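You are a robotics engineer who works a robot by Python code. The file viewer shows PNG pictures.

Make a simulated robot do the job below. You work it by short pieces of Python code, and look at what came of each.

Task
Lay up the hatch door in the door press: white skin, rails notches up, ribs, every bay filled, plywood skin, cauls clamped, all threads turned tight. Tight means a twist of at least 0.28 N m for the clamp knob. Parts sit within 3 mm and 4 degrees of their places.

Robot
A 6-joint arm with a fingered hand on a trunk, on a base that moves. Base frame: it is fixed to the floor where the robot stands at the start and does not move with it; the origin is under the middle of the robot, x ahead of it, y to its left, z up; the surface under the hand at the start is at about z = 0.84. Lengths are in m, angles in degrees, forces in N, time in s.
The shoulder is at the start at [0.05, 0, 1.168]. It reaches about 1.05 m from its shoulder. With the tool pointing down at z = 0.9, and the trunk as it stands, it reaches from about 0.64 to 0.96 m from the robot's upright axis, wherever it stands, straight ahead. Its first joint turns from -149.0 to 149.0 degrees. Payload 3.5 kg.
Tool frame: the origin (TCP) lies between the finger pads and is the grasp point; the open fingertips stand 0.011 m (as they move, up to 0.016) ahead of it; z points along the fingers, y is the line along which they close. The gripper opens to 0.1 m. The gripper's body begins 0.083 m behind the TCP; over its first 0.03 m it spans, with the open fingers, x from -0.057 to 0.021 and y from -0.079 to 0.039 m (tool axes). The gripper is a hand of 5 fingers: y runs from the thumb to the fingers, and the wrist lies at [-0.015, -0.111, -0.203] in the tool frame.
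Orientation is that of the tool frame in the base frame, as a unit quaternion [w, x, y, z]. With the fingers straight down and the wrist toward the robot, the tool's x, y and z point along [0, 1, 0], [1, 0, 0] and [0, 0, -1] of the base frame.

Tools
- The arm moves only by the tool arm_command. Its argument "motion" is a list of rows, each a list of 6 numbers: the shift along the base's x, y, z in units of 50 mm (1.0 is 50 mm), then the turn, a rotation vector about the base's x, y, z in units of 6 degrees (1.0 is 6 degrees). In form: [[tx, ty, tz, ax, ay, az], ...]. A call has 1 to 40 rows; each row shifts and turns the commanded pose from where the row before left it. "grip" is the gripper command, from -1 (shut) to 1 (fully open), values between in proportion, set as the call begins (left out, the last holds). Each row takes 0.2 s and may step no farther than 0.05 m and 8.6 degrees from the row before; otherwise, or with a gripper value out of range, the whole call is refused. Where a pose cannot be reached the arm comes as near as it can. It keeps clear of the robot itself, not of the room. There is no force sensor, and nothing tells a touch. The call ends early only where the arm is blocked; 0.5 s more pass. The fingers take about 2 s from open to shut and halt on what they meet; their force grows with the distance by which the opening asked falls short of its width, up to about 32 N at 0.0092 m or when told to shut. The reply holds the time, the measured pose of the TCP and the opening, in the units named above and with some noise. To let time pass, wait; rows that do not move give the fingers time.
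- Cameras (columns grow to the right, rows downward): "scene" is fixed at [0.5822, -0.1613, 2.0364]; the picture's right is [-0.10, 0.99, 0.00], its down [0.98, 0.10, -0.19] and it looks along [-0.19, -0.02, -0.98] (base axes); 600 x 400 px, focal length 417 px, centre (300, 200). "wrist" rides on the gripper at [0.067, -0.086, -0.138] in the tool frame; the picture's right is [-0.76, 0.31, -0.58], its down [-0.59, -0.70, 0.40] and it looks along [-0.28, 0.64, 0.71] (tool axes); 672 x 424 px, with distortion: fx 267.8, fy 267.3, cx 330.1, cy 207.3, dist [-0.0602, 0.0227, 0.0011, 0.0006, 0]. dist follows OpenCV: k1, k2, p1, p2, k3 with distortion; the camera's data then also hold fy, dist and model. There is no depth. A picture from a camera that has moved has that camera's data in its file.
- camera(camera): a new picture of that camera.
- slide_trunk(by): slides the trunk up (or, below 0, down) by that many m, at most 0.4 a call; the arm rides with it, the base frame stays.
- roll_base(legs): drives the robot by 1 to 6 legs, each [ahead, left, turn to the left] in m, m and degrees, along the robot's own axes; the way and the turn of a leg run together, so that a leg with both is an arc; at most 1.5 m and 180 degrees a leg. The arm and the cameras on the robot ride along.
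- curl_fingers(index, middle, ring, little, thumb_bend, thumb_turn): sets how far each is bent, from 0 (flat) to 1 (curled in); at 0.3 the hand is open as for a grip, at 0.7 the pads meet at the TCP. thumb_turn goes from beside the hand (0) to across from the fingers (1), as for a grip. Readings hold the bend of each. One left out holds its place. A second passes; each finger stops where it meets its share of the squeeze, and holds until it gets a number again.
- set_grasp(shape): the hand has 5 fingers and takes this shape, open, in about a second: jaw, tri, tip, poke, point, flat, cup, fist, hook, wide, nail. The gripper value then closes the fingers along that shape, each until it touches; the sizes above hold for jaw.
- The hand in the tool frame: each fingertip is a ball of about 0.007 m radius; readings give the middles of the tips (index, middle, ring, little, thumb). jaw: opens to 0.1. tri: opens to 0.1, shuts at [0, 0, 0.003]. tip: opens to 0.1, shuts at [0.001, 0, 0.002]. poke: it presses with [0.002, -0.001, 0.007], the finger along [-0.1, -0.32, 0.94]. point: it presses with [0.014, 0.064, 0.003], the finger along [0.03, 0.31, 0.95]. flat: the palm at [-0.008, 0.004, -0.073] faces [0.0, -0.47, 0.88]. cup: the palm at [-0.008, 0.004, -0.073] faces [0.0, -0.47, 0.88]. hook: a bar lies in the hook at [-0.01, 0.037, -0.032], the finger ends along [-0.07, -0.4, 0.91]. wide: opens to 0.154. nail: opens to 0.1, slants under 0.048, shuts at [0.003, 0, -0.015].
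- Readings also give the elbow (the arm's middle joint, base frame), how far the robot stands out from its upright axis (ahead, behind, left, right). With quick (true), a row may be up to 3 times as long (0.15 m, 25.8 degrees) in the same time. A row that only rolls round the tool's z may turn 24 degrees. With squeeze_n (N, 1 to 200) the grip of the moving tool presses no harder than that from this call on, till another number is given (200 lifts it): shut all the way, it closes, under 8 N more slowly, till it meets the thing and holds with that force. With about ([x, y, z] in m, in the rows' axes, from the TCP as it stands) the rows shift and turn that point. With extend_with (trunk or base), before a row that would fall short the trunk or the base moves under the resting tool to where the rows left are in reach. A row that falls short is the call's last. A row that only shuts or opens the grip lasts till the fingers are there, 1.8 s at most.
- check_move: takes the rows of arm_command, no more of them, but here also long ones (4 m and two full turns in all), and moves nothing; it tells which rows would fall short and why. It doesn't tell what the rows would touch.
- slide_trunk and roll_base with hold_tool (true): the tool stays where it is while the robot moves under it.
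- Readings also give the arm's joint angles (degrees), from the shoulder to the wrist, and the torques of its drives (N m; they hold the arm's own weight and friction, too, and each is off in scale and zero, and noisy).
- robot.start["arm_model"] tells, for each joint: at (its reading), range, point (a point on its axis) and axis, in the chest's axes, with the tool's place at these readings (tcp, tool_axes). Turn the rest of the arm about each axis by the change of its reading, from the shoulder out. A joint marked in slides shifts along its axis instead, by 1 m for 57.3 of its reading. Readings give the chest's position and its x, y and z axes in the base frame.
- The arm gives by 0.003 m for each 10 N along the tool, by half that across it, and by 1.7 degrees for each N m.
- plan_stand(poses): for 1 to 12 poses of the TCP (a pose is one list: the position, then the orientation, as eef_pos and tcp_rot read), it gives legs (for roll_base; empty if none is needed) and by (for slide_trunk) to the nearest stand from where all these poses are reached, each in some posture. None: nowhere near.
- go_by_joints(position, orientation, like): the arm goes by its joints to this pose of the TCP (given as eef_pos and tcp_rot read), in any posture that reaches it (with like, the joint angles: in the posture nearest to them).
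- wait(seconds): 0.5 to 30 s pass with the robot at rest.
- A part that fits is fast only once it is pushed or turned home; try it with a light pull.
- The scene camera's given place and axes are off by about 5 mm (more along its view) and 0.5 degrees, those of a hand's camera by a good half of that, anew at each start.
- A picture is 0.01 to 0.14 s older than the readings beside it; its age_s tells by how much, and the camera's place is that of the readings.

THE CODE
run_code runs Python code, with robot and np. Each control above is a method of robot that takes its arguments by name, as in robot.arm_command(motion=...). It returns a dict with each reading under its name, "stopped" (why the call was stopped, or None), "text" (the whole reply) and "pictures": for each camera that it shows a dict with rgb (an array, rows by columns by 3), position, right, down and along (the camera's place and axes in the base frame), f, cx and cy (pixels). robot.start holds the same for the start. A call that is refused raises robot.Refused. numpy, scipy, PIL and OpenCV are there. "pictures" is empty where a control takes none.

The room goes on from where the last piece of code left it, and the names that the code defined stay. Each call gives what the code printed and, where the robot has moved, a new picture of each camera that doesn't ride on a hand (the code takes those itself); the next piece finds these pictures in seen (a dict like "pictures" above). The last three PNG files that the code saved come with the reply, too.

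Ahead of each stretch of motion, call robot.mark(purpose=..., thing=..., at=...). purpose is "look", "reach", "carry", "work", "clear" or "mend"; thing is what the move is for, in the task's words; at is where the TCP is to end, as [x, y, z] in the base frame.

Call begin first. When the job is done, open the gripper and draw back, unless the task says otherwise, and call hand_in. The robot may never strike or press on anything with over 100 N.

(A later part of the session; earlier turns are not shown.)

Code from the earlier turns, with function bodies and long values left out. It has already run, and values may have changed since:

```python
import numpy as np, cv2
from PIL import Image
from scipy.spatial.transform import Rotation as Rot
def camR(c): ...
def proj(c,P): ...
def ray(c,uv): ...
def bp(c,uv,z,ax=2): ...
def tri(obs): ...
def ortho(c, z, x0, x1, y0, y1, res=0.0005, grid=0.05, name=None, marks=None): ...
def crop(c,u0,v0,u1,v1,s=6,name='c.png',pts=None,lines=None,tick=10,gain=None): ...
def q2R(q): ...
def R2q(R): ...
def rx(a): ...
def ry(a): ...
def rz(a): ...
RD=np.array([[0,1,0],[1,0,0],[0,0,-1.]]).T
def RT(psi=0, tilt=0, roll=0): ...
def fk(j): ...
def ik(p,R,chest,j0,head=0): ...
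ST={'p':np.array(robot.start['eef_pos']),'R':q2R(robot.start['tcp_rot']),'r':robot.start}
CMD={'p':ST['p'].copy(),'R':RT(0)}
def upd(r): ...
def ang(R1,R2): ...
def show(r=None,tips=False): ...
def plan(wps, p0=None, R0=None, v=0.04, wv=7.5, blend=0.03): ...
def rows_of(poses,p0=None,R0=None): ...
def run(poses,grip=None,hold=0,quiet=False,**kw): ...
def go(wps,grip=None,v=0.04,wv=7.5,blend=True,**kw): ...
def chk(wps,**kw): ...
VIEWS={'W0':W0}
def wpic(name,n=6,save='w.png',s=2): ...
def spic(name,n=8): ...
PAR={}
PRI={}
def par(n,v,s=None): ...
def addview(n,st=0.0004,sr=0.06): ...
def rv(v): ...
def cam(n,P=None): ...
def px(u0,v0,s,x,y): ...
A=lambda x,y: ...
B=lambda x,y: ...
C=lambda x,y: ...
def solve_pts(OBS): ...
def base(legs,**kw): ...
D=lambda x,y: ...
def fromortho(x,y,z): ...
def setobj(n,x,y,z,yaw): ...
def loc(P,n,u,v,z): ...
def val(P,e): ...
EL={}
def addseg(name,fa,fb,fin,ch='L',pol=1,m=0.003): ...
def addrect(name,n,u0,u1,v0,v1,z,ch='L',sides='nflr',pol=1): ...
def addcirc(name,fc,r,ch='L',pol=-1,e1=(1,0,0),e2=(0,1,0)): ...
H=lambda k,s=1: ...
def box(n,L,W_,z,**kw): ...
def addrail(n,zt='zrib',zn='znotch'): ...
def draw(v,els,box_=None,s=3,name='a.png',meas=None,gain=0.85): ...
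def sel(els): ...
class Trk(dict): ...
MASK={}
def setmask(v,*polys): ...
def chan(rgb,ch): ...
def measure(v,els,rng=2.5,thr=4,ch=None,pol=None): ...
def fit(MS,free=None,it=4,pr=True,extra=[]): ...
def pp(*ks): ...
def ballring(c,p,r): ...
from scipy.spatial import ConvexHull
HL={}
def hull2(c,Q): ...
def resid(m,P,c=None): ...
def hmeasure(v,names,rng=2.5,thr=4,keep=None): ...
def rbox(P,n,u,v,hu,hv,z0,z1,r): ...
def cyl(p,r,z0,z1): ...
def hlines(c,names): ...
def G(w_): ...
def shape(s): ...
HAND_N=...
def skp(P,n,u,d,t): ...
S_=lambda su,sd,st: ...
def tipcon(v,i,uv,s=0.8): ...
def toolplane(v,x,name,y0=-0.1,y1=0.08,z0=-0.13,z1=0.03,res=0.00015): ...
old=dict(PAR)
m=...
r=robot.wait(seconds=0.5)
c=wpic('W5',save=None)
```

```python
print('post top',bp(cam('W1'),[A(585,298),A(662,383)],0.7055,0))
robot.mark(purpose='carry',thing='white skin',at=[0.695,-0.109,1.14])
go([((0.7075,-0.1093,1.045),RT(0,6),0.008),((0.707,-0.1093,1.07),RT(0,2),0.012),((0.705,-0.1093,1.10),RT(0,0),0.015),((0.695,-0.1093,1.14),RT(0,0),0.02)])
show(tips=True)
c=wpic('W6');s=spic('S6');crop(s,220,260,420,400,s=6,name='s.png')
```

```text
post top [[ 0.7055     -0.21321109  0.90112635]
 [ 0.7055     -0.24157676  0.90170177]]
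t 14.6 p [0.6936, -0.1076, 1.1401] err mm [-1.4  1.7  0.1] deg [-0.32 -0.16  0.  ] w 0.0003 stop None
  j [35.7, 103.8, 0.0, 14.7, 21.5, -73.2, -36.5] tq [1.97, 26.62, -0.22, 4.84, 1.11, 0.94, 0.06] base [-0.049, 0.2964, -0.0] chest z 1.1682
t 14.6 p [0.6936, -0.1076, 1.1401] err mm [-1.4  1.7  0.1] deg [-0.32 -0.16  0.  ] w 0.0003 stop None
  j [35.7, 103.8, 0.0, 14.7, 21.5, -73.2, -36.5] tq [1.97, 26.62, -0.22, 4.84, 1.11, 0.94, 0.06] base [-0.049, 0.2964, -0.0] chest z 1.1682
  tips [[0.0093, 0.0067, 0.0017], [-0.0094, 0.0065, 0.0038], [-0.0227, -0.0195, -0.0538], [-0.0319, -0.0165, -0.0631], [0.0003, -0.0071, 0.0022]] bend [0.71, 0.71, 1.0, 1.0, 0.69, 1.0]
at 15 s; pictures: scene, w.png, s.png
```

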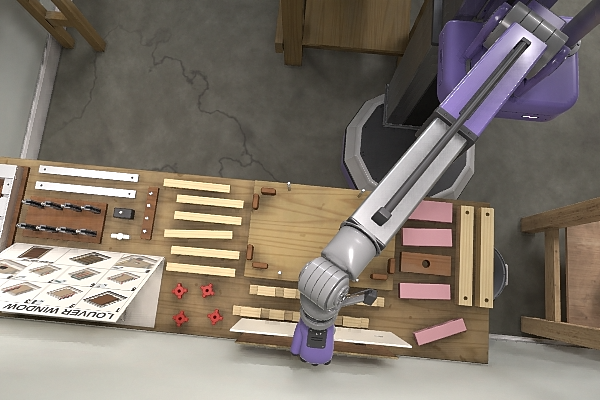

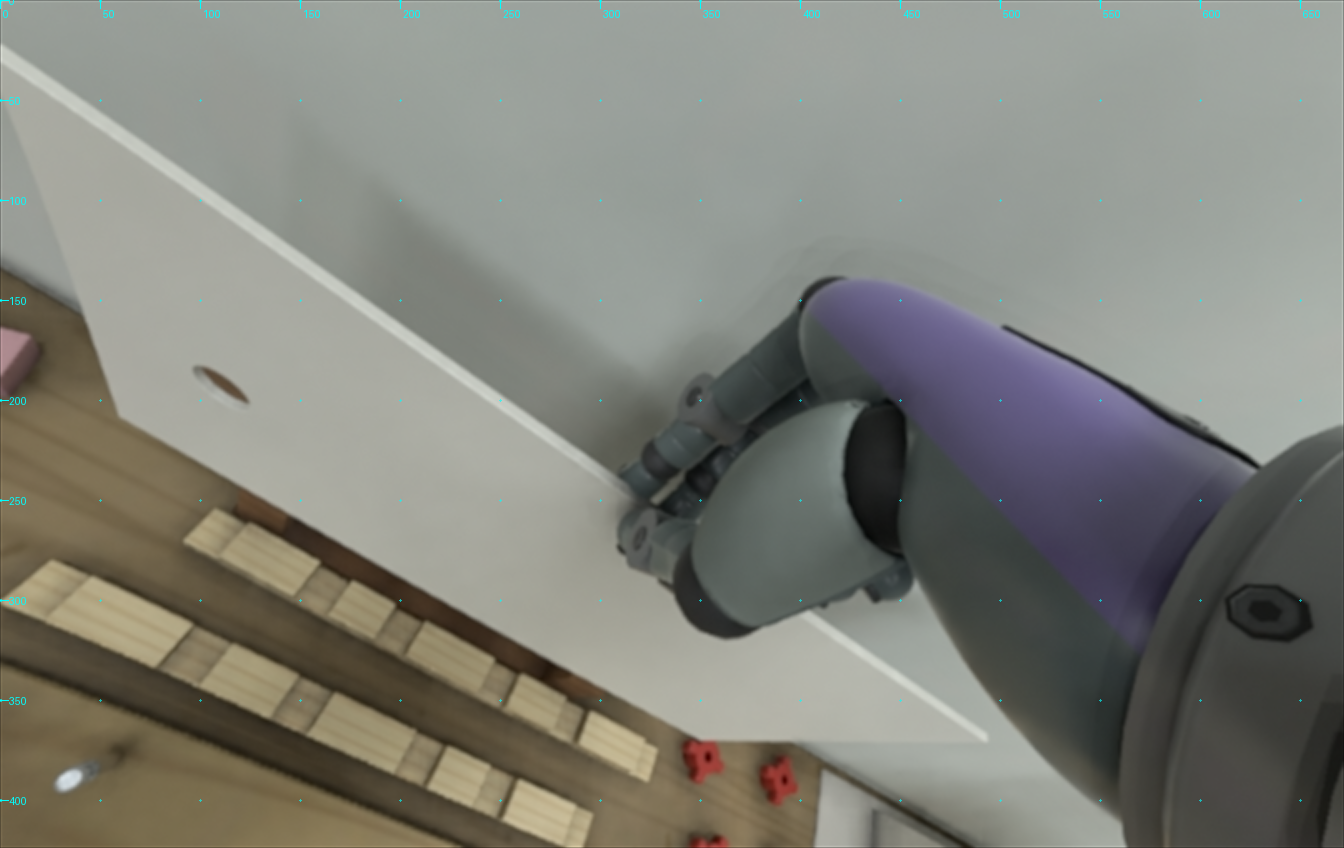

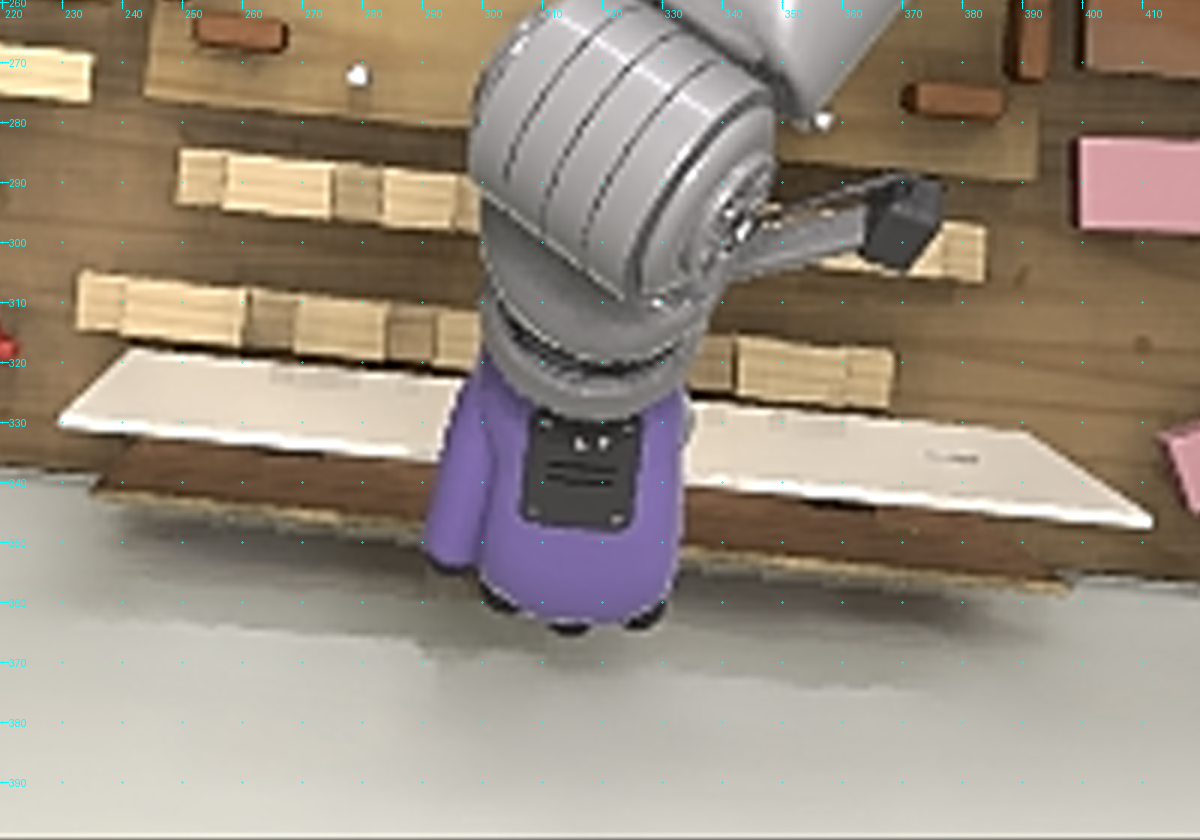

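```python
REF={}
def rigid(n,p,R):
    REF[n]=np.array(R)
    for i in range(3): PAR[n+'_p%d'%i]=float(p[i]);PAR[n+'_q%d'%i]=0.;PRI[n+'_q%d'%i]=(0,0.2)
def rpose(n,P=None):
    P=PAR if P is None else P
    return np.array([P[n+'_p%d'%i] for i in range(3)]),rv([P[n+'_q%d'%i] for i in range(3)])@REF[n]
def rpt(P,n,L):
    p,R=rpose(n,P);return p+np.asarray(L,float)@R.T
# skin axes: local x across (held edge -> far edge), y along, z = normal (up when laid); origin: centre of the mid-plane
SW,SL,STH=0.1896,0.3711,0.004
def skin_els(n,ch='L',pol=1):
    c_=lambda a,b,t:(lambda P:rpt(P,n,(a*SW/2,b*SL/2,t*STH/2)))
    for t,tn in((1,'T'),(-1,'B')):
        for s,(a,b) in {'n':((-1,-1),(-1,1)),'f':((1,-1),(1,1)),'r':((-1,-1),(1,-1)),'l':((-1,1),(1,1))}.items():
            addseg(n+'.'+tn+s,c_(*a,t),c_(*b,t),c_(0,0,t),ch,pol)
        EL[n+'.'+tn+'h']=dict(f=lambda P,tt,t=t:rpt(P,n,np.c_[0.011*np.cos(2*np.pi*tt),0.1362+0.011*np.sin(2*np.pi*tt),np.full(len(tt),t*STH/2)]),ins=lambda P,t=t:rpt(P,n,(0,0.1362,t*STH/2)),ch=ch,pol=-1,m=0)
    HL[n]=dict(f=lambda P:rpt(P,n,[(a*SW/2,b*SL/2,t*STH/2) for a in(-1,1) for b in(-1,1) for t in(-1,1)]),ch=ch,pol=pol)
def inhand(n,v=None):
    p,R=rpose(n);V=VIEWS[v] if v else {'tp':ST['p'],'tR':ST['R']}
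    return V['tR'].T@(p-V['tp']),V['tR'].T@R
def eul(R): return np.round(Rot.from_matrix(R).as_euler('xyz',degrees=True),2)
skin_els('ws')
addview('W6');setmask('W6',HAND_N,[(420,270),(470,270),(470,310),(420,310)])
setmask('S6',[(288,250),(380,250),(380,310),(338,315),(338,370),(288,370)])
m0=measure('W6',['rail1','k_fl','k_fr'],3);fit(m0,['W6*']);pp('W6*')
rigid('ws',(0.6935,-0.108,1.14+0.012-SW/2),ry(90))
for rng in (8,4,2,1.5):
    m=measure('W6',['ws.Tn','ws.Bf','ws.Bl','ws.Br'],rng,thr=2)+measure('W6',['ws.Bn'],rng,pol=-1,thr=2)*(rng<5)+measure('S6',['ws.Tn','ws.Bf','ws.Bl','ws.Br'],min(rng,3))
    fit(m,['ws_*'])
p,R=rpose('ws');print(p,eul(R@ry(-90)));ph,Rh=inhand('ws');print('in hand',ph,eul(RD@Rh@ry(-90)))
draw('W6',['ws'],None,2,'a.png');draw('S6',['ws'],(220,260,420,400),6,'b.png')
```

```text
n 375 med|r| 0.106 out 0.0
W6_t0 -0.1±0.3; W6_r0 0.07°±0.03; W6_t1 0.3±0.2; W6_r1 0.02°±0.04; W6_t2 -0.3±0.1; W6_r2 -0.02°±0.02
n 172 med|r| 0.185 out 0.023
n 258 med|r| 0.166 out 0.008
n 259 med|r| 0.149 out 0.004
n 259 med|r| 0.152 out 0.004
[ 0.69095002 -0.10811274  1.04845526] [-0.25  1.6   0.31]
in hand [ 5.73655317e-06 -2.90922514e-03  9.16383081e-02] [0.07 1.76 0.32]
at 15 s; pictures: a.png, b.png
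```

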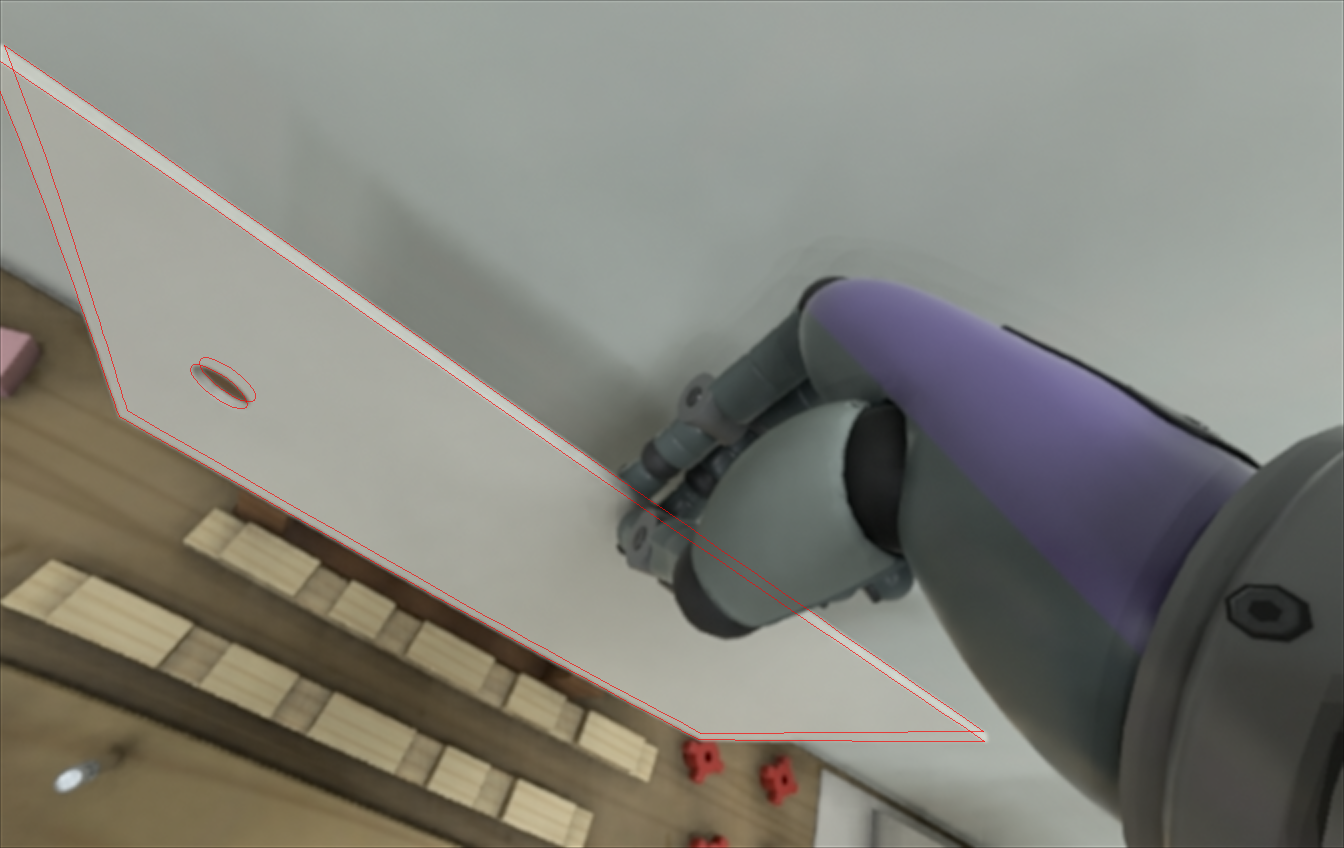

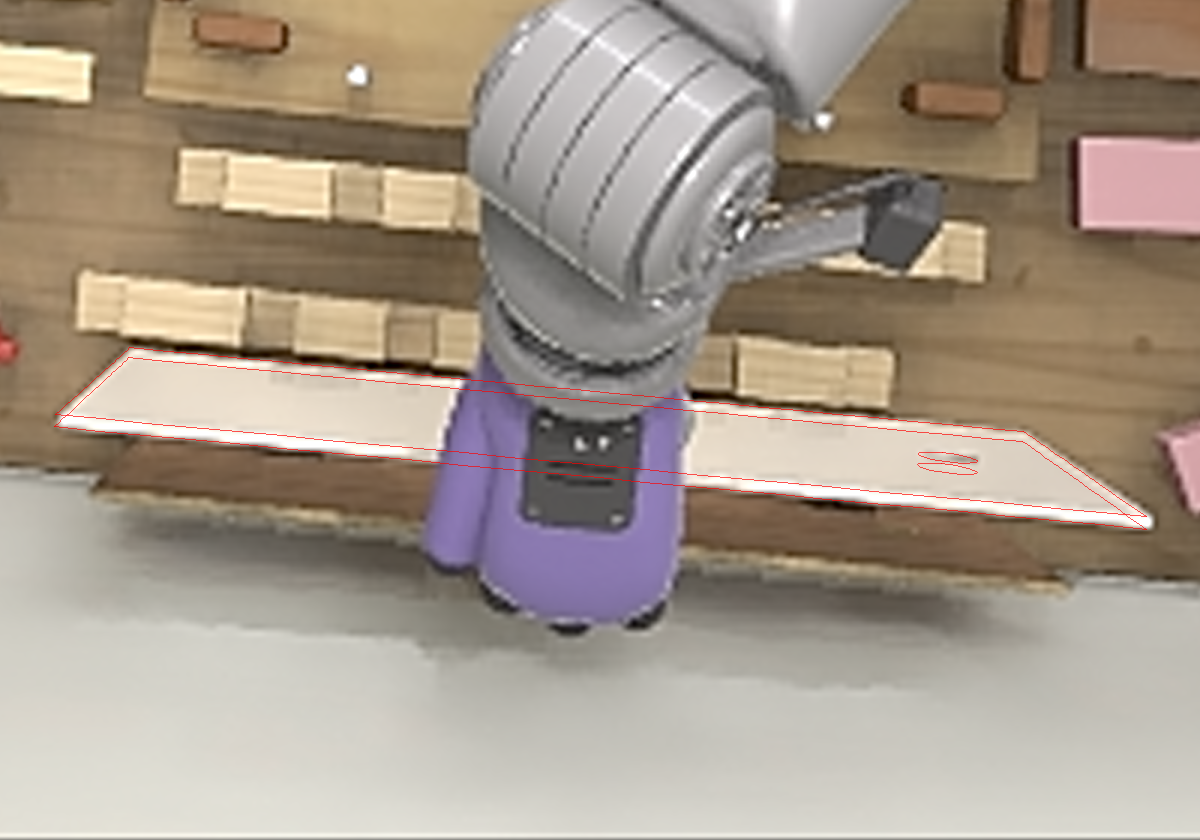

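```python
def wait(s=0.5):
    r=robot.wait(seconds=s);upd(r);show(tips=True)
wait(0.5)
wpic('W6b',save=None);addview('W6b');MASK['W6b']=MASK['W6']
m=measure('W6b',['ws.Tn','ws.Bf','ws.Bl','ws.Br'],2,thr=2)+measure('W6b',['ws.Bn'],2,pol=-1,thr=2)
print([(x['e'],np.round(np.mean(resid(x,PAR)),2)) for x in m])
print(np.abs(VIEWS['W6b']['rgb']-VIEWS['W6']['rgb']).max(2).max(), np.abs(VIEWS['W6b']['rgb']-VIEWS['W6']['rgb']).mean())
```

```text
t 15.1 p [0.6936, -0.1073, 1.1402] err mm [-1.4  2.   0.2] deg [-0.32 -0.16  0.  ] w 0.0003 stop None
  j [35.7, 103.8, 0.0, 14.7, 21.5, -73.2, -36.5] tq [2.3, 25.55, 0.0, 5.25, 1.12, 0.99, -0.01] base [-0.049, 0.2964, -0.0] chest z 1.1682
  tips [[0.0093, 0.0067, 0.0017], [-0.0094, 0.0065, 0.0038], [-0.0227, -0.0195, -0.0538], [-0.0319, -0.0165, -0.0631], [0.0003, -0.0071, 0.0022]] bend [0.71, 0.71, 1.0, 1.0, 0.69, 1.0]
[('ws.Tn', np.float64(-0.48)), ('ws.Bf', np.float64(0.59)), ('ws.Br', np.float64(-0.02)), ('ws.Bl', np.float64(0.83)), ('ws.Bn', np.float64(-0.85))]
43.66666666666667 1.2012986126709593
at 15 s; pictures: scene
```

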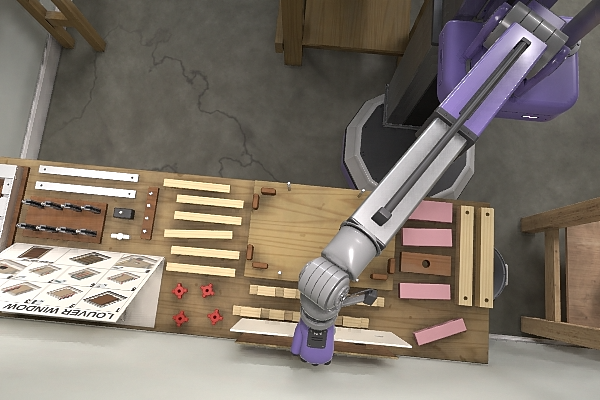

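```python
d=VIEWS['W6b']['rgb'].mean(2)-VIEWS['W6']['rgb'].mean(2)
Image.fromarray(np.clip(128+6*(d-np.median(d)),0,255).astype(np.uint8)).resize((1344,848)).save('a.png')
for v in('W6','W6b'):
    m0=measure(v,['rail1','k_fl','k_fr'],3);fit(m0,[v+'_*'])
    for rng in (2,1.5):
        m=measure(v,['ws.Tn','ws.Bf','ws.Bl','ws.Br'],rng,thr=2)+measure(v,['ws.Bn'],rng,pol=-1,thr=2)+measure(v,['ws.Bh'],rng,pol=0,thr=1.5)*0
        fit(m,['ws_*'],pr=False)
    p,R=rpose('ws');c=cam(v);c0=cam(VIEWS[v]);print(v,p,eul(R@ry(-90)),'in cam',camR(c)@(p-c['position']),eul(camR(c)@R));pp(v+'_*')
```

```text
n 376 med|r| 0.144 out 0.0
W6 [ 0.69090516 -0.10829073  1.0485614 ] [-0.24  1.6   0.33] in cam [-0.05911943  0.06776047  0.23237854] [-23.85 -44.05 144.61]
W6_t0 -0.1±0.3; W6_r0 0.06°±0.03; W6_t1 0.4±0.2; W6_r1 0.01°±0.04; W6_t2 -0.3±0.1; W6_r2 -0.02°±0.02
n 376 med|r| 0.105 out 0.0
W6b [ 0.69097335 -0.10788075  1.04869685] [-0.2   1.51  0.29] in cam [-0.05911763  0.0676322   0.23244478] [-23.84 -44.12 144.68]
W6b_t0 -0.1±0.3; W6b_r0 0.08°±0.03; W6b_t1 0.3±0.2; W6b_r1 0.02°±0.04; W6b_t2 -0.3±0.1; W6b_r2 -0.01°±0.02
at 15 s; pictures: a.png
```

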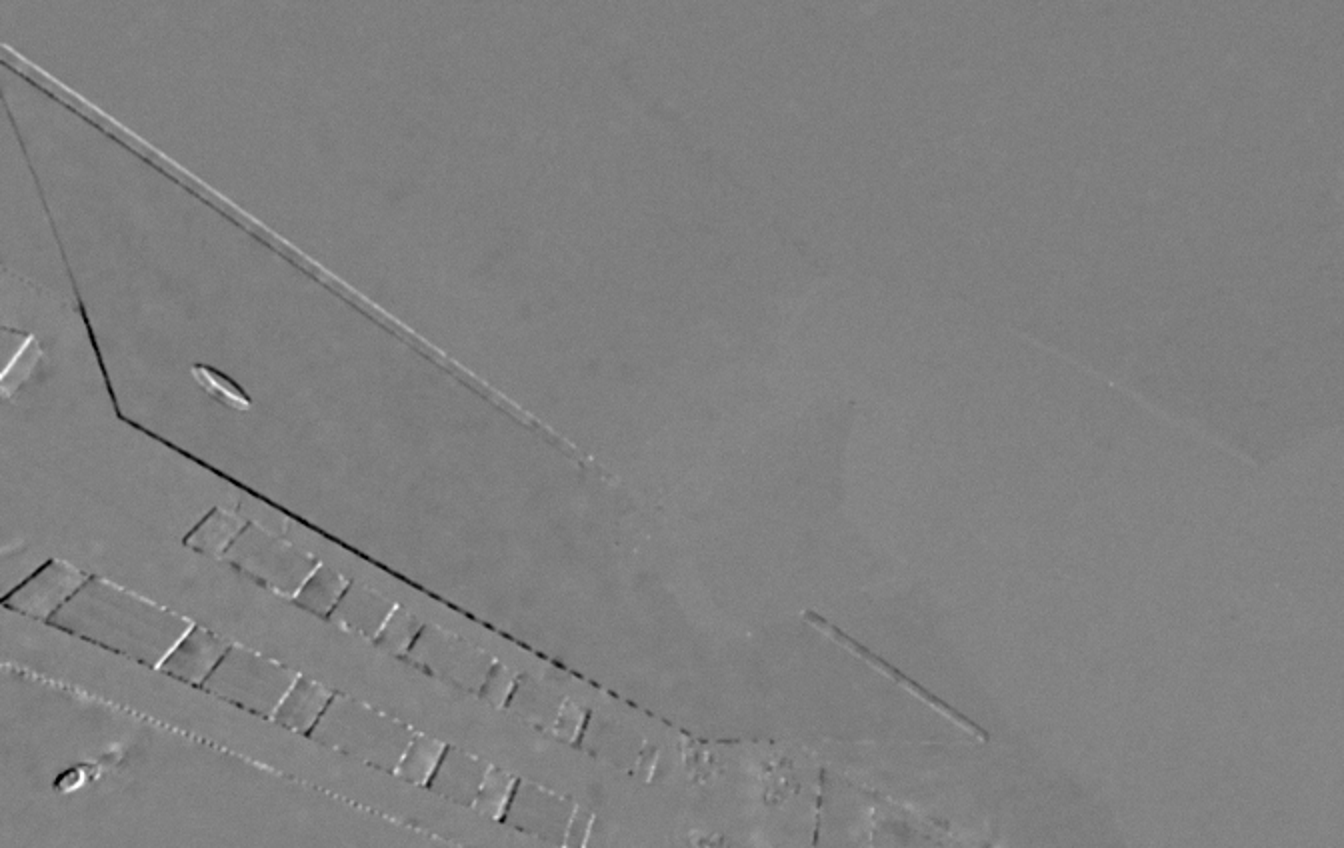

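```python
ph,Rh=inhand('ws','W6b');print(ph,eul(RD@Rh@ry(-90)))
def tool_for(p,R,ph,Rh):
    Rt=R@Rh.T;return p-Rt@ph,Rt
PRX,PRY,ZP=PAR['prx'],PAR['pry'],PAR['zplate']
def skinpose(phi,xe,ze,y=None,yaw=0.05):
    R=rz(yaw)@ry(phi);e=np.array([xe,PRY if y is None else y,ze]);return e-R@np.array([SW/2,0,-STH/2]),R
def chest(): return np.array(ST['r']['chest position'])
jj=ST['r']['joint angles']
for phi,xe,ze in [(75,0.6,0.965),(65,0.54,0.955),(60,0.537,0.915),(60,0.537,ZP),(52,0.537,ZP),(45,0.537,ZP),(38,0.537,ZP),(30,0.537,ZP),(20,0.538,ZP),(12,0.542,ZP)]:
    p,R=tool_for(*skinpose(phi,xe,ze),ph,Rh);j,ok=ik(p,R,chest(),jj);jj=j;print(phi,np.round(p,3),j,ok,ik(p,R,chest()+[0,0,0.045],jj)[0][3])
wp=[tool_for(*skinpose(*a),ph,Rh) for a in [(75,0.6,0.965),(65,0.54,0.955),(60,0.537,0.915),(60,0.537,ZP),(52,0.537,ZP),(45,0.537,ZP),(38,0.537,ZP),(30,0.537,ZP),(20,0.538,ZP),(12,0.542,ZP)]]
chk(wp)
```

```text
[-6.30698053e-05 -2.88548650e-03  9.14971761e-02] [0.13 1.67 0.3 ]
75 [ 0.554 -0.108  1.146] [ 47.4 103.7   0.    6.3  39.9 -66.9 -50.7] True 5.8
65 [ 0.463 -0.108  1.125] [ 57.2  99.9   0.    1.7  55.3 -66.1 -64.5] True 1.3
60 [ 0.446 -0.108  1.077] [ 60.   92.7   0.    0.4  64.4 -63.2 -75.2] True 0.4
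60 [ 0.446 -0.108  1.022] [ 60.   86.1   0.    0.4  67.6 -60.5 -82. ] True 0.7
52 [ 0.424 -0.108  1.007] [ 63.8  80.8   0.   -0.2  79.7 -62.3 -93.4] False 0.3
45 [ 0.407 -0.108  0.992] [  66.7   75.6    0.    -0.4   89.5  -65.7 -102.8] False 0.4
38 [ 0.392 -0.108  0.976] [  69.1   70.2    0.    -0.    98.1  -70.4 -111.1] False 0.9
30 [ 0.377 -0.108  0.954] [  71.1   64.1    0.     0.9  106.5  -77.  -119. ] True 2.1
20 [ 0.364 -0.108  0.925] [  72.3   57.1    0.     2.7  115.4  -85.9 -126.5] True 4.1
12 [ 0.36  -0.108  0.9  ] [  71.7   52.4    0.     4.6  122.   -92.8 -130.9] True 6.2
15 would fall short: row 9, 10, 11, 12, 13 (row 9: joint 3 at its end (1 is at the shoulder); short by 0.027 m and 3.0 degrees; another posture of the arm reaches the last pose; with extend_with the robot looks for a place from which the rows are in reach)
fingertips at the last pose, as now bent (base frame): [[0.363, -0.098, 0.905], [0.364, -0.116, 0.905], [0.303, -0.13, 0.89], [0.295, -0.138, 0.894], [0.361, -0.107, 0.892]]
at 15 s; pictures: scene
```

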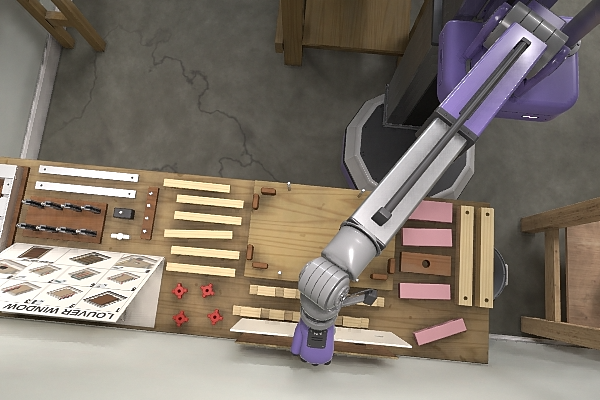

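```python
robot.mark(purpose='carry',thing='white skin',at=[0.644,-0.083,1.14])
base([[-0.05,0.025,0]])
wp=[tool_for(*skinpose(*a),ph,Rh) for a in [(75,0.59,0.965),(65,0.54,0.955),(60,0.537,0.915),(60,0.537,ZP),(52,0.537,ZP),(45,0.537,ZP),(38,0.537,ZP),(30,0.537,ZP),(20,0.538,ZP),(12,0.542,ZP)]]
chk(wp);show(tips=True)
```

```text
t 16.4 p [0.6443, -0.082, 1.1398] err mm [0. 0. 0.] deg [0. 0. 0.] w 0.0003 stop None
  j [35.7, 103.8, 0.0, 14.7, 21.5, -73.2, -36.5] tq [2.43, 26.13, 0.02, 5.24, 1.13, 1.08, 0.0] base [-0.1009, 0.3221, 0.2] chest z 1.1664
14 every row is in reach
fingertips at the last pose, as now bent (base frame): [[0.363, -0.099, 0.906], [0.364, -0.117, 0.905], [0.302, -0.131, 0.89], [0.295, -0.14, 0.894], [0.361, -0.108, 0.893]]
t 16.4 p [0.6443, -0.082, 1.1398] err mm [0. 0. 0.] deg [0. 0. 0.] w 0.0003 stop None
  j [35.7, 103.8, 0.0, 14.7, 21.5, -73.2, -36.5] tq [2.43, 26.13, 0.02, 5.24, 1.13, 1.08, 0.0] base [-0.1009, 0.3221, 0.2] chest z 1.1664
  tips [[0.0093, 0.0067, 0.0017], [-0.0094, 0.0065, 0.0038], [-0.0232, -0.02, -0.0556], [-0.0319, -0.0165, -0.0631], [0.0003, -0.0071, 0.0022]] bend [0.71, 0.71, 1.0, 1.0, 0.69, 1.0]
at 16 s; pictures: scene
```

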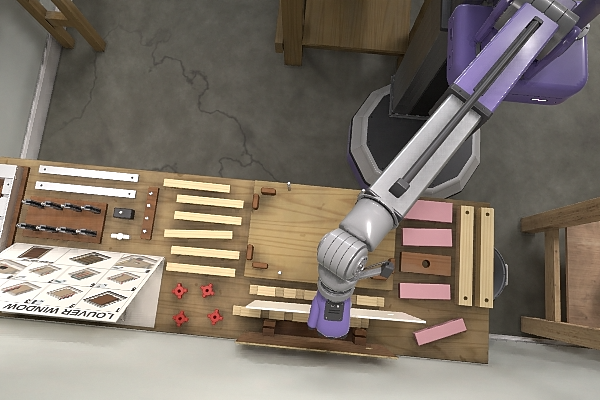

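```python
wp=[tool_for(*skinpose(80,0.595,0.962),ph,Rh)+(0.03,),tool_for(*skinpose(68,0.542,0.96),ph,Rh)+(0.025,),tool_for(*skinpose(62,0.538,0.922),ph,Rh)+(0.015,)]
robot.mark(purpose='carry',thing='white skin',at=[float(x) for x in wp[-1][0]])
go(wp,wv=4,hold=1);show(tips=True)
wpic('W7');s=spic('S7');crop(s,220,160,420,310,s=7,name='s.png')
```

```text
t 19.5 p [0.4518, -0.1062, 1.0869] err mm [-0.7  2.2 -0.7] deg [-0.05 -0.15 -0.32] w 0.0001 stop None
  j [55.5, 94.3, 0.0, 3.3, 60.1, -60.2, -70.2] tq [1.98, 19.2, 0.15, 1.84, 2.3, 0.77, -0.02] base [-0.1008, 0.322, 0.2] chest z 1.1664
t 19.5 p [0.4518, -0.1062, 1.0869] err mm [-0.7  2.2 -0.7] deg [-0.05 -0.15 -0.32] w 0.0001 stop None
  j [55.5, 94.3, 0.0, 3.3, 60.1, -60.2, -70.2] tq [1.98, 19.2, 0.15, 1.84, 2.3, 0.77, -0.02] base [-0.1008, 0.322, 0.2] chest z 1.1664
  tips [[0.0076, 0.0054, 0.0013], [-0.0075, 0.0056, 0.0024], [-0.0232, -0.02, -0.0556], [-0.0319, -0.0165, -0.0631], [-0.001, -0.0077, 0.002]] bend [0.71, 0.71, 1.0, 1.0, 0.69, 1.0]
at 20 s; pictures: scene, w.png, s.png
```

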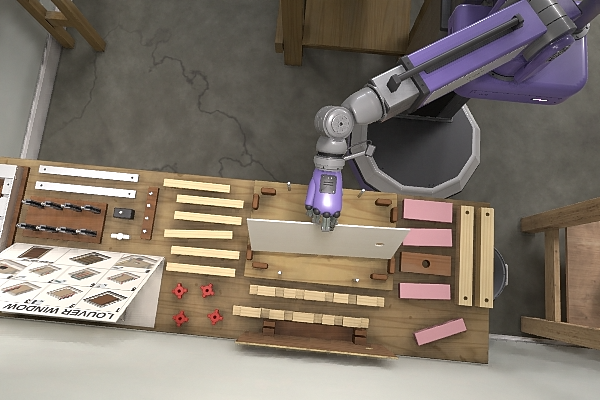

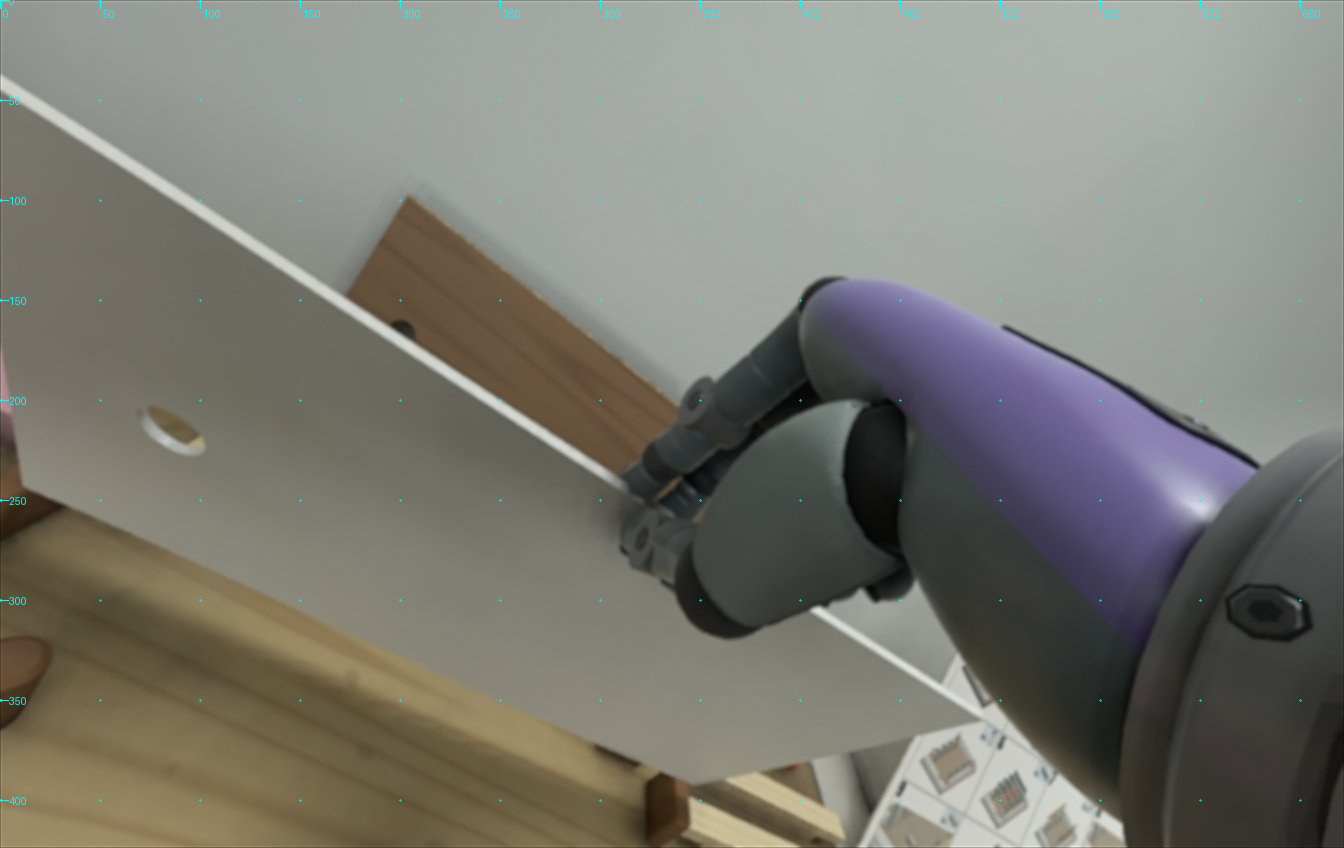

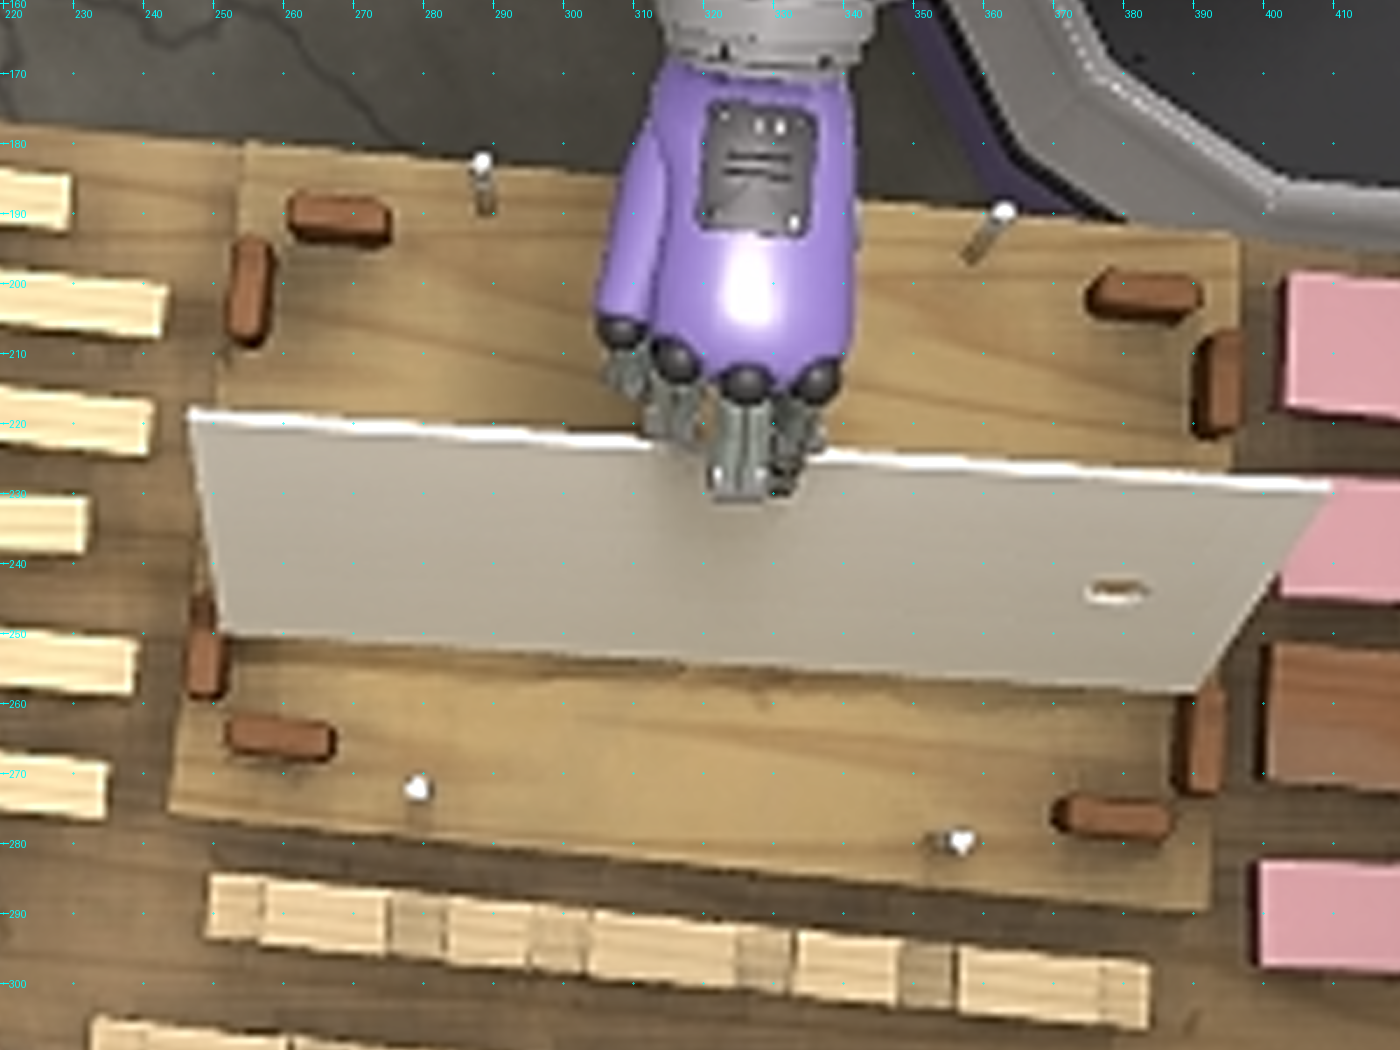

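```python
addview('W7');MASK['W7']=MASK['W6'];setmask('S7',[(303,150),(343,150),(343,234),(303,234)])
p=ST['p']+ST['R']@ph;R=ST['R']@Rh
Rn=rz(2)@ry(10)@R;p=ST['p']+rz(2)@ry(10)@(p-ST['p']);rigid('ws',p,Rn)
for rng in (8,4,2,1.5):
    m=measure('W7',['ws.Tn'],rng,thr=3)+measure('W7',['ws.Bf'],rng,pol=-1,ch='Y',thr=3)+measure('W7',['ws.Bn'],rng,pol=-1,thr=3)+measure('S7',['ws.Bn','ws.Tf','ws.Tl','ws.Tr'],min(rng,3),ch='b')+measure('S7',['ws.Tn'],min(rng,3),pol=-1)*(rng<3)
    fit(m,['ws_*'])
pp('ws_*')
def skinrep(n):
    p,R=rpose(n);print('centre',np.round(p,4),'rpy',eul(R))
    for nm,L in {'far r':(SW/2,-SL/2,-STH/2),'far l':(SW/2,SL/2,-STH/2),'near r':(-SW/2,-SL/2,-STH/2),'near l':(-SW/2,SL/2,-STH/2),'hole':(0,0.1362,-STH/2)}.items(): print('  ',nm,np.round((rpt(PAR,n,L)-[PRX,PRY,ZP])*1000,1))
    a,b=inhand(n);print('  in hand: held edge',np.round((a+b@[-SW/2,0,0])*1000,1),eul(RD@b@ry(-90)))
skinrep('ws')
draw('W7',['ws'],None,2,'a.png');draw('S7',['ws'],(220,160,420,310),7,'b.png')
```

```text
n 202 med|r| 0.152 out 0.025
n 199 med|r| 0.146 out 0.01
n 230 med|r| 0.151 out 0.013
n 229 med|r| 0.149 out 0.009
ws_p0 479.6±0.1; ws_q0 -21.4±0.8; ws_p1 -107.4±0.2; ws_q1 15.6±0.7; ws_p2 999.7±0.1; ws_q2 5.8±1.0
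centre [ 0.4796 -0.1074  0.9997] rpy [-4.34 72.74 -2.07]
   far r [  63.5 -185.3   53.6]
   far l [ 50.1 185.4  45.2]
   near r [   7.3 -183.3  234.6]
   near l [ -6.2 187.5 226.3]
   hole [ 23.7 137.1 136.9]
  in hand: held edge [-0.2  1.4 -3. ] [ 0.22 12.57  3.  ]
at 20 s; pictures: a.png, b.png
```

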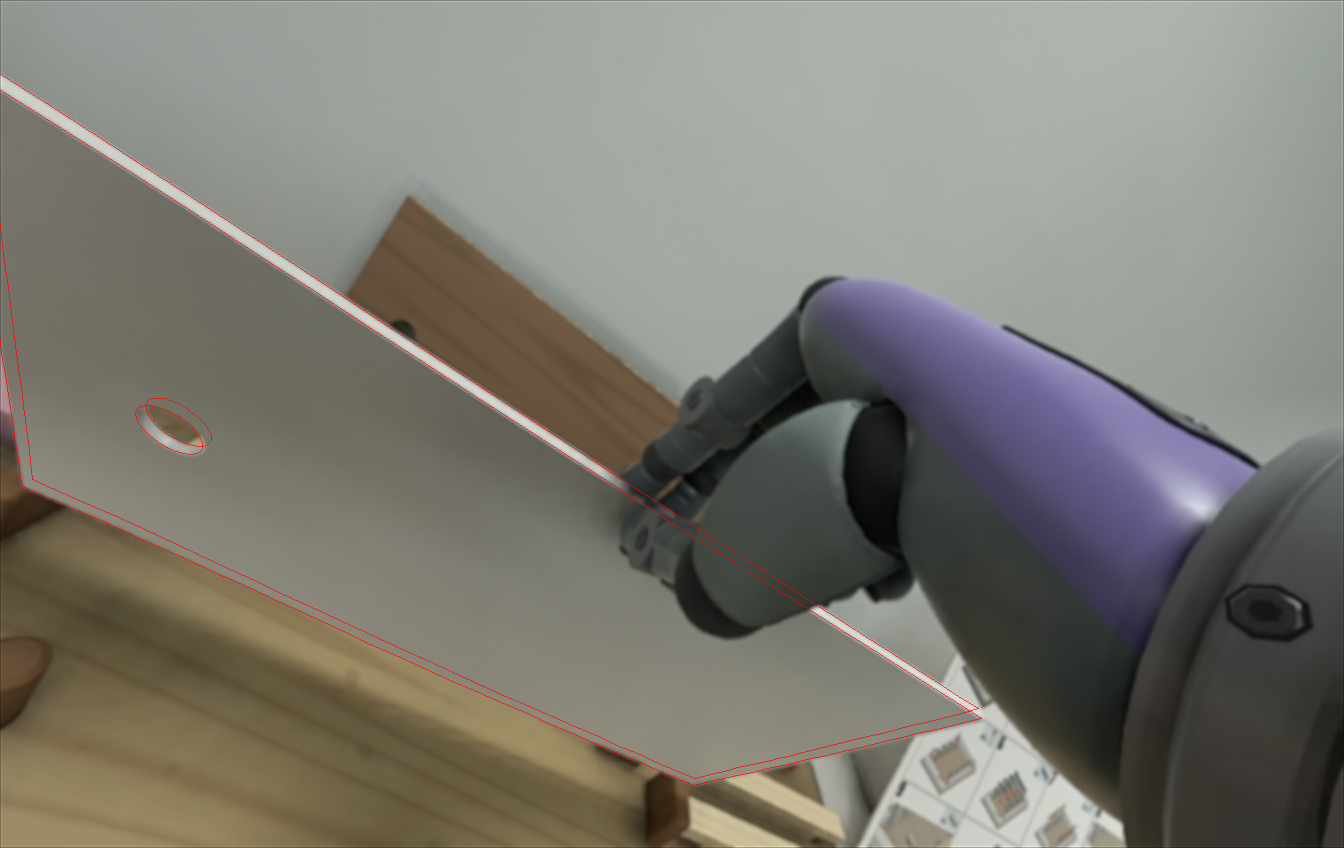

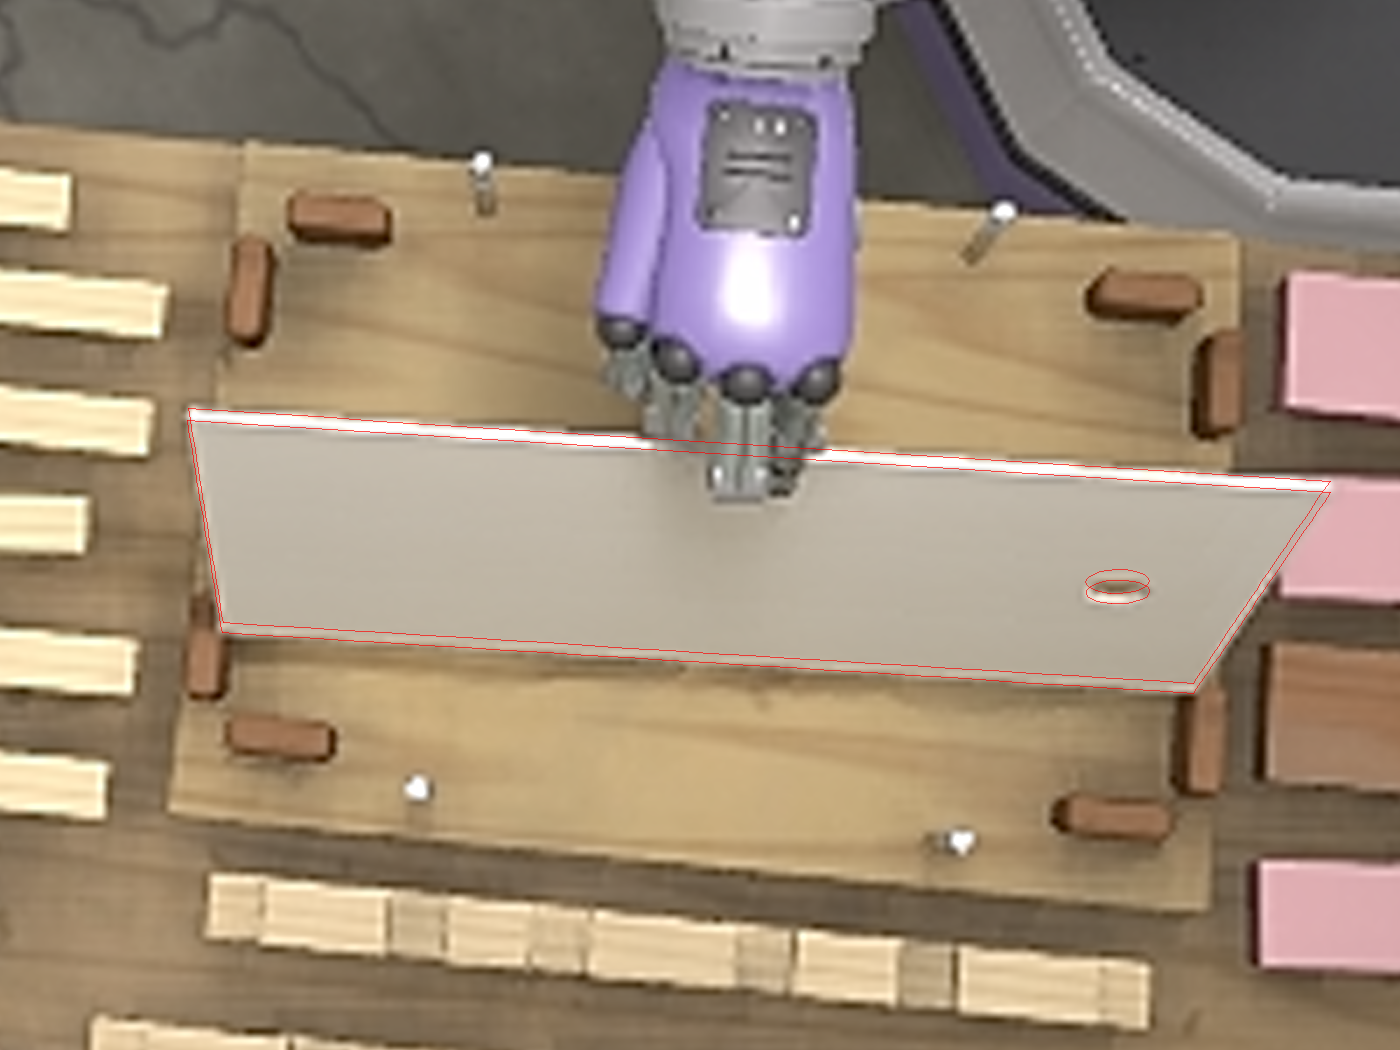

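```python
ph0,Rh0=ph.copy(),Rh.copy();ph1,Rh1=inhand('ws')
PIN=np.array([-SW/2+0.005,0,0])
def inh(s):
    dR=Rot.from_matrix(Rh1@Rh0.T).as_rotvec();R=rv(dR*s)@Rh0
    a=(ph0+Rh0@PIN)*(1-s)+(ph1+Rh1@PIN)*s
    return a-R@PIN,R
def bias(): return ST['p']-CMD['p'],ST['R']@CMD['R'].T
def comp(p,R,b=None,k=1.0):
    bp_,bR=b or bias();return p-k*bp_,rv(-k*Rot.from_matrix(bR).as_rotvec())@R
b=bias()
wp=[comp(*tool_for(*skinpose(72.7,PRX+0.084,ZP+0.047),ph1,Rh1),b)+(0.008,)]
robot.mark(purpose='carry',thing='white skin',at=[float(x) for x in wp[-1][0]])
go(wp,wv=3,hold=2)
def skinfit(n,wv_,sv,els_w,els_s,rngs=(4,2,1.5)):
    for rng in rngs:
        m=[]
        for e,kw in els_w: m+=measure(wv_,e,rng,**kw)
        for e,kw in els_s: m+=measure(sv,e,min(rng,3),**kw)
        fit(m,[n+'_*'],pr=rng==rngs[-1])
    skinrep(n)
def snap(i,hm=HAND_N,sm=None,save=None):
    wpic('W%s'%i,save=save);addview('W%s'%i);setmask('W%s'%i,hm,[(420,270),(470,270),(470,310),(420,310)]);spic('S%s'%i)
    if sm: setmask('S%s'%i,*sm)
def handbox(m=6):
    Q=ST['p']+np.array([(a,b,c) for a in(-0.058,0.024) for b,c in((0.012,0.012),(-0.02,0.012),(0.04,-0.03),(0.04,-0.08),(-0.06,-0.06),(-0.16,-0.2),(-0.07,-0.25))])@ST['R'].T
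    uv=proj(cam('S0'),Q);return [uv[ConvexHull(uv).vertices]]
snap(8,sm=handbox())
rigid('ws',ST['p']+ST['R']@ph1,ST['R']@Rh1)
EW=[(['ws.Tn'],dict(thr=3)),(['ws.Bf'],dict(pol=-1,ch='Y',thr=3)),(['ws.Bn'],dict(pol=-1,thr=3))];ES=[(['ws.Bn','ws.Tf','ws.Tl','ws.Tr'],dict(ch='b'))]
skinfit('ws','W8','S8',EW,ES)
draw('S8',['ws'],(220,160,420,310),7,'b.png')
```

```text
t 20.9 p [0.4775, -0.1099, 1.0842] err mm [-2.   0.7 -0.9] deg [-0.11 -0.19 -0.06] w 0.0001 stop None
  j [53.1, 94.0, 0.0, 4.2, 58.8, -56.8, -66.9] tq [2.47, 20.73, 0.06, 1.77, 2.05, 0.64, 0.09] base [-0.1008, 0.322, 0.2] chest z 1.1664
n 203 med|r| 0.155 out 0.005
centre [ 0.5071 -0.1089  0.9959] rpy [ 0.32 73.02  0.63]
   far r [  84.9 -185.5   45.2]
   far l [ 82.8 185.5  45.8]
   near r [  29.5 -186.2  226.5]
   near l [ 27.4 184.9 227.1]
   hole [ 55.4 135.9 136.4]
  in hand: held edge [ 0.9  2.8 -1.1] [ 0.37 12.94  2.96]
at 21 s; pictures: scene, b.png
```

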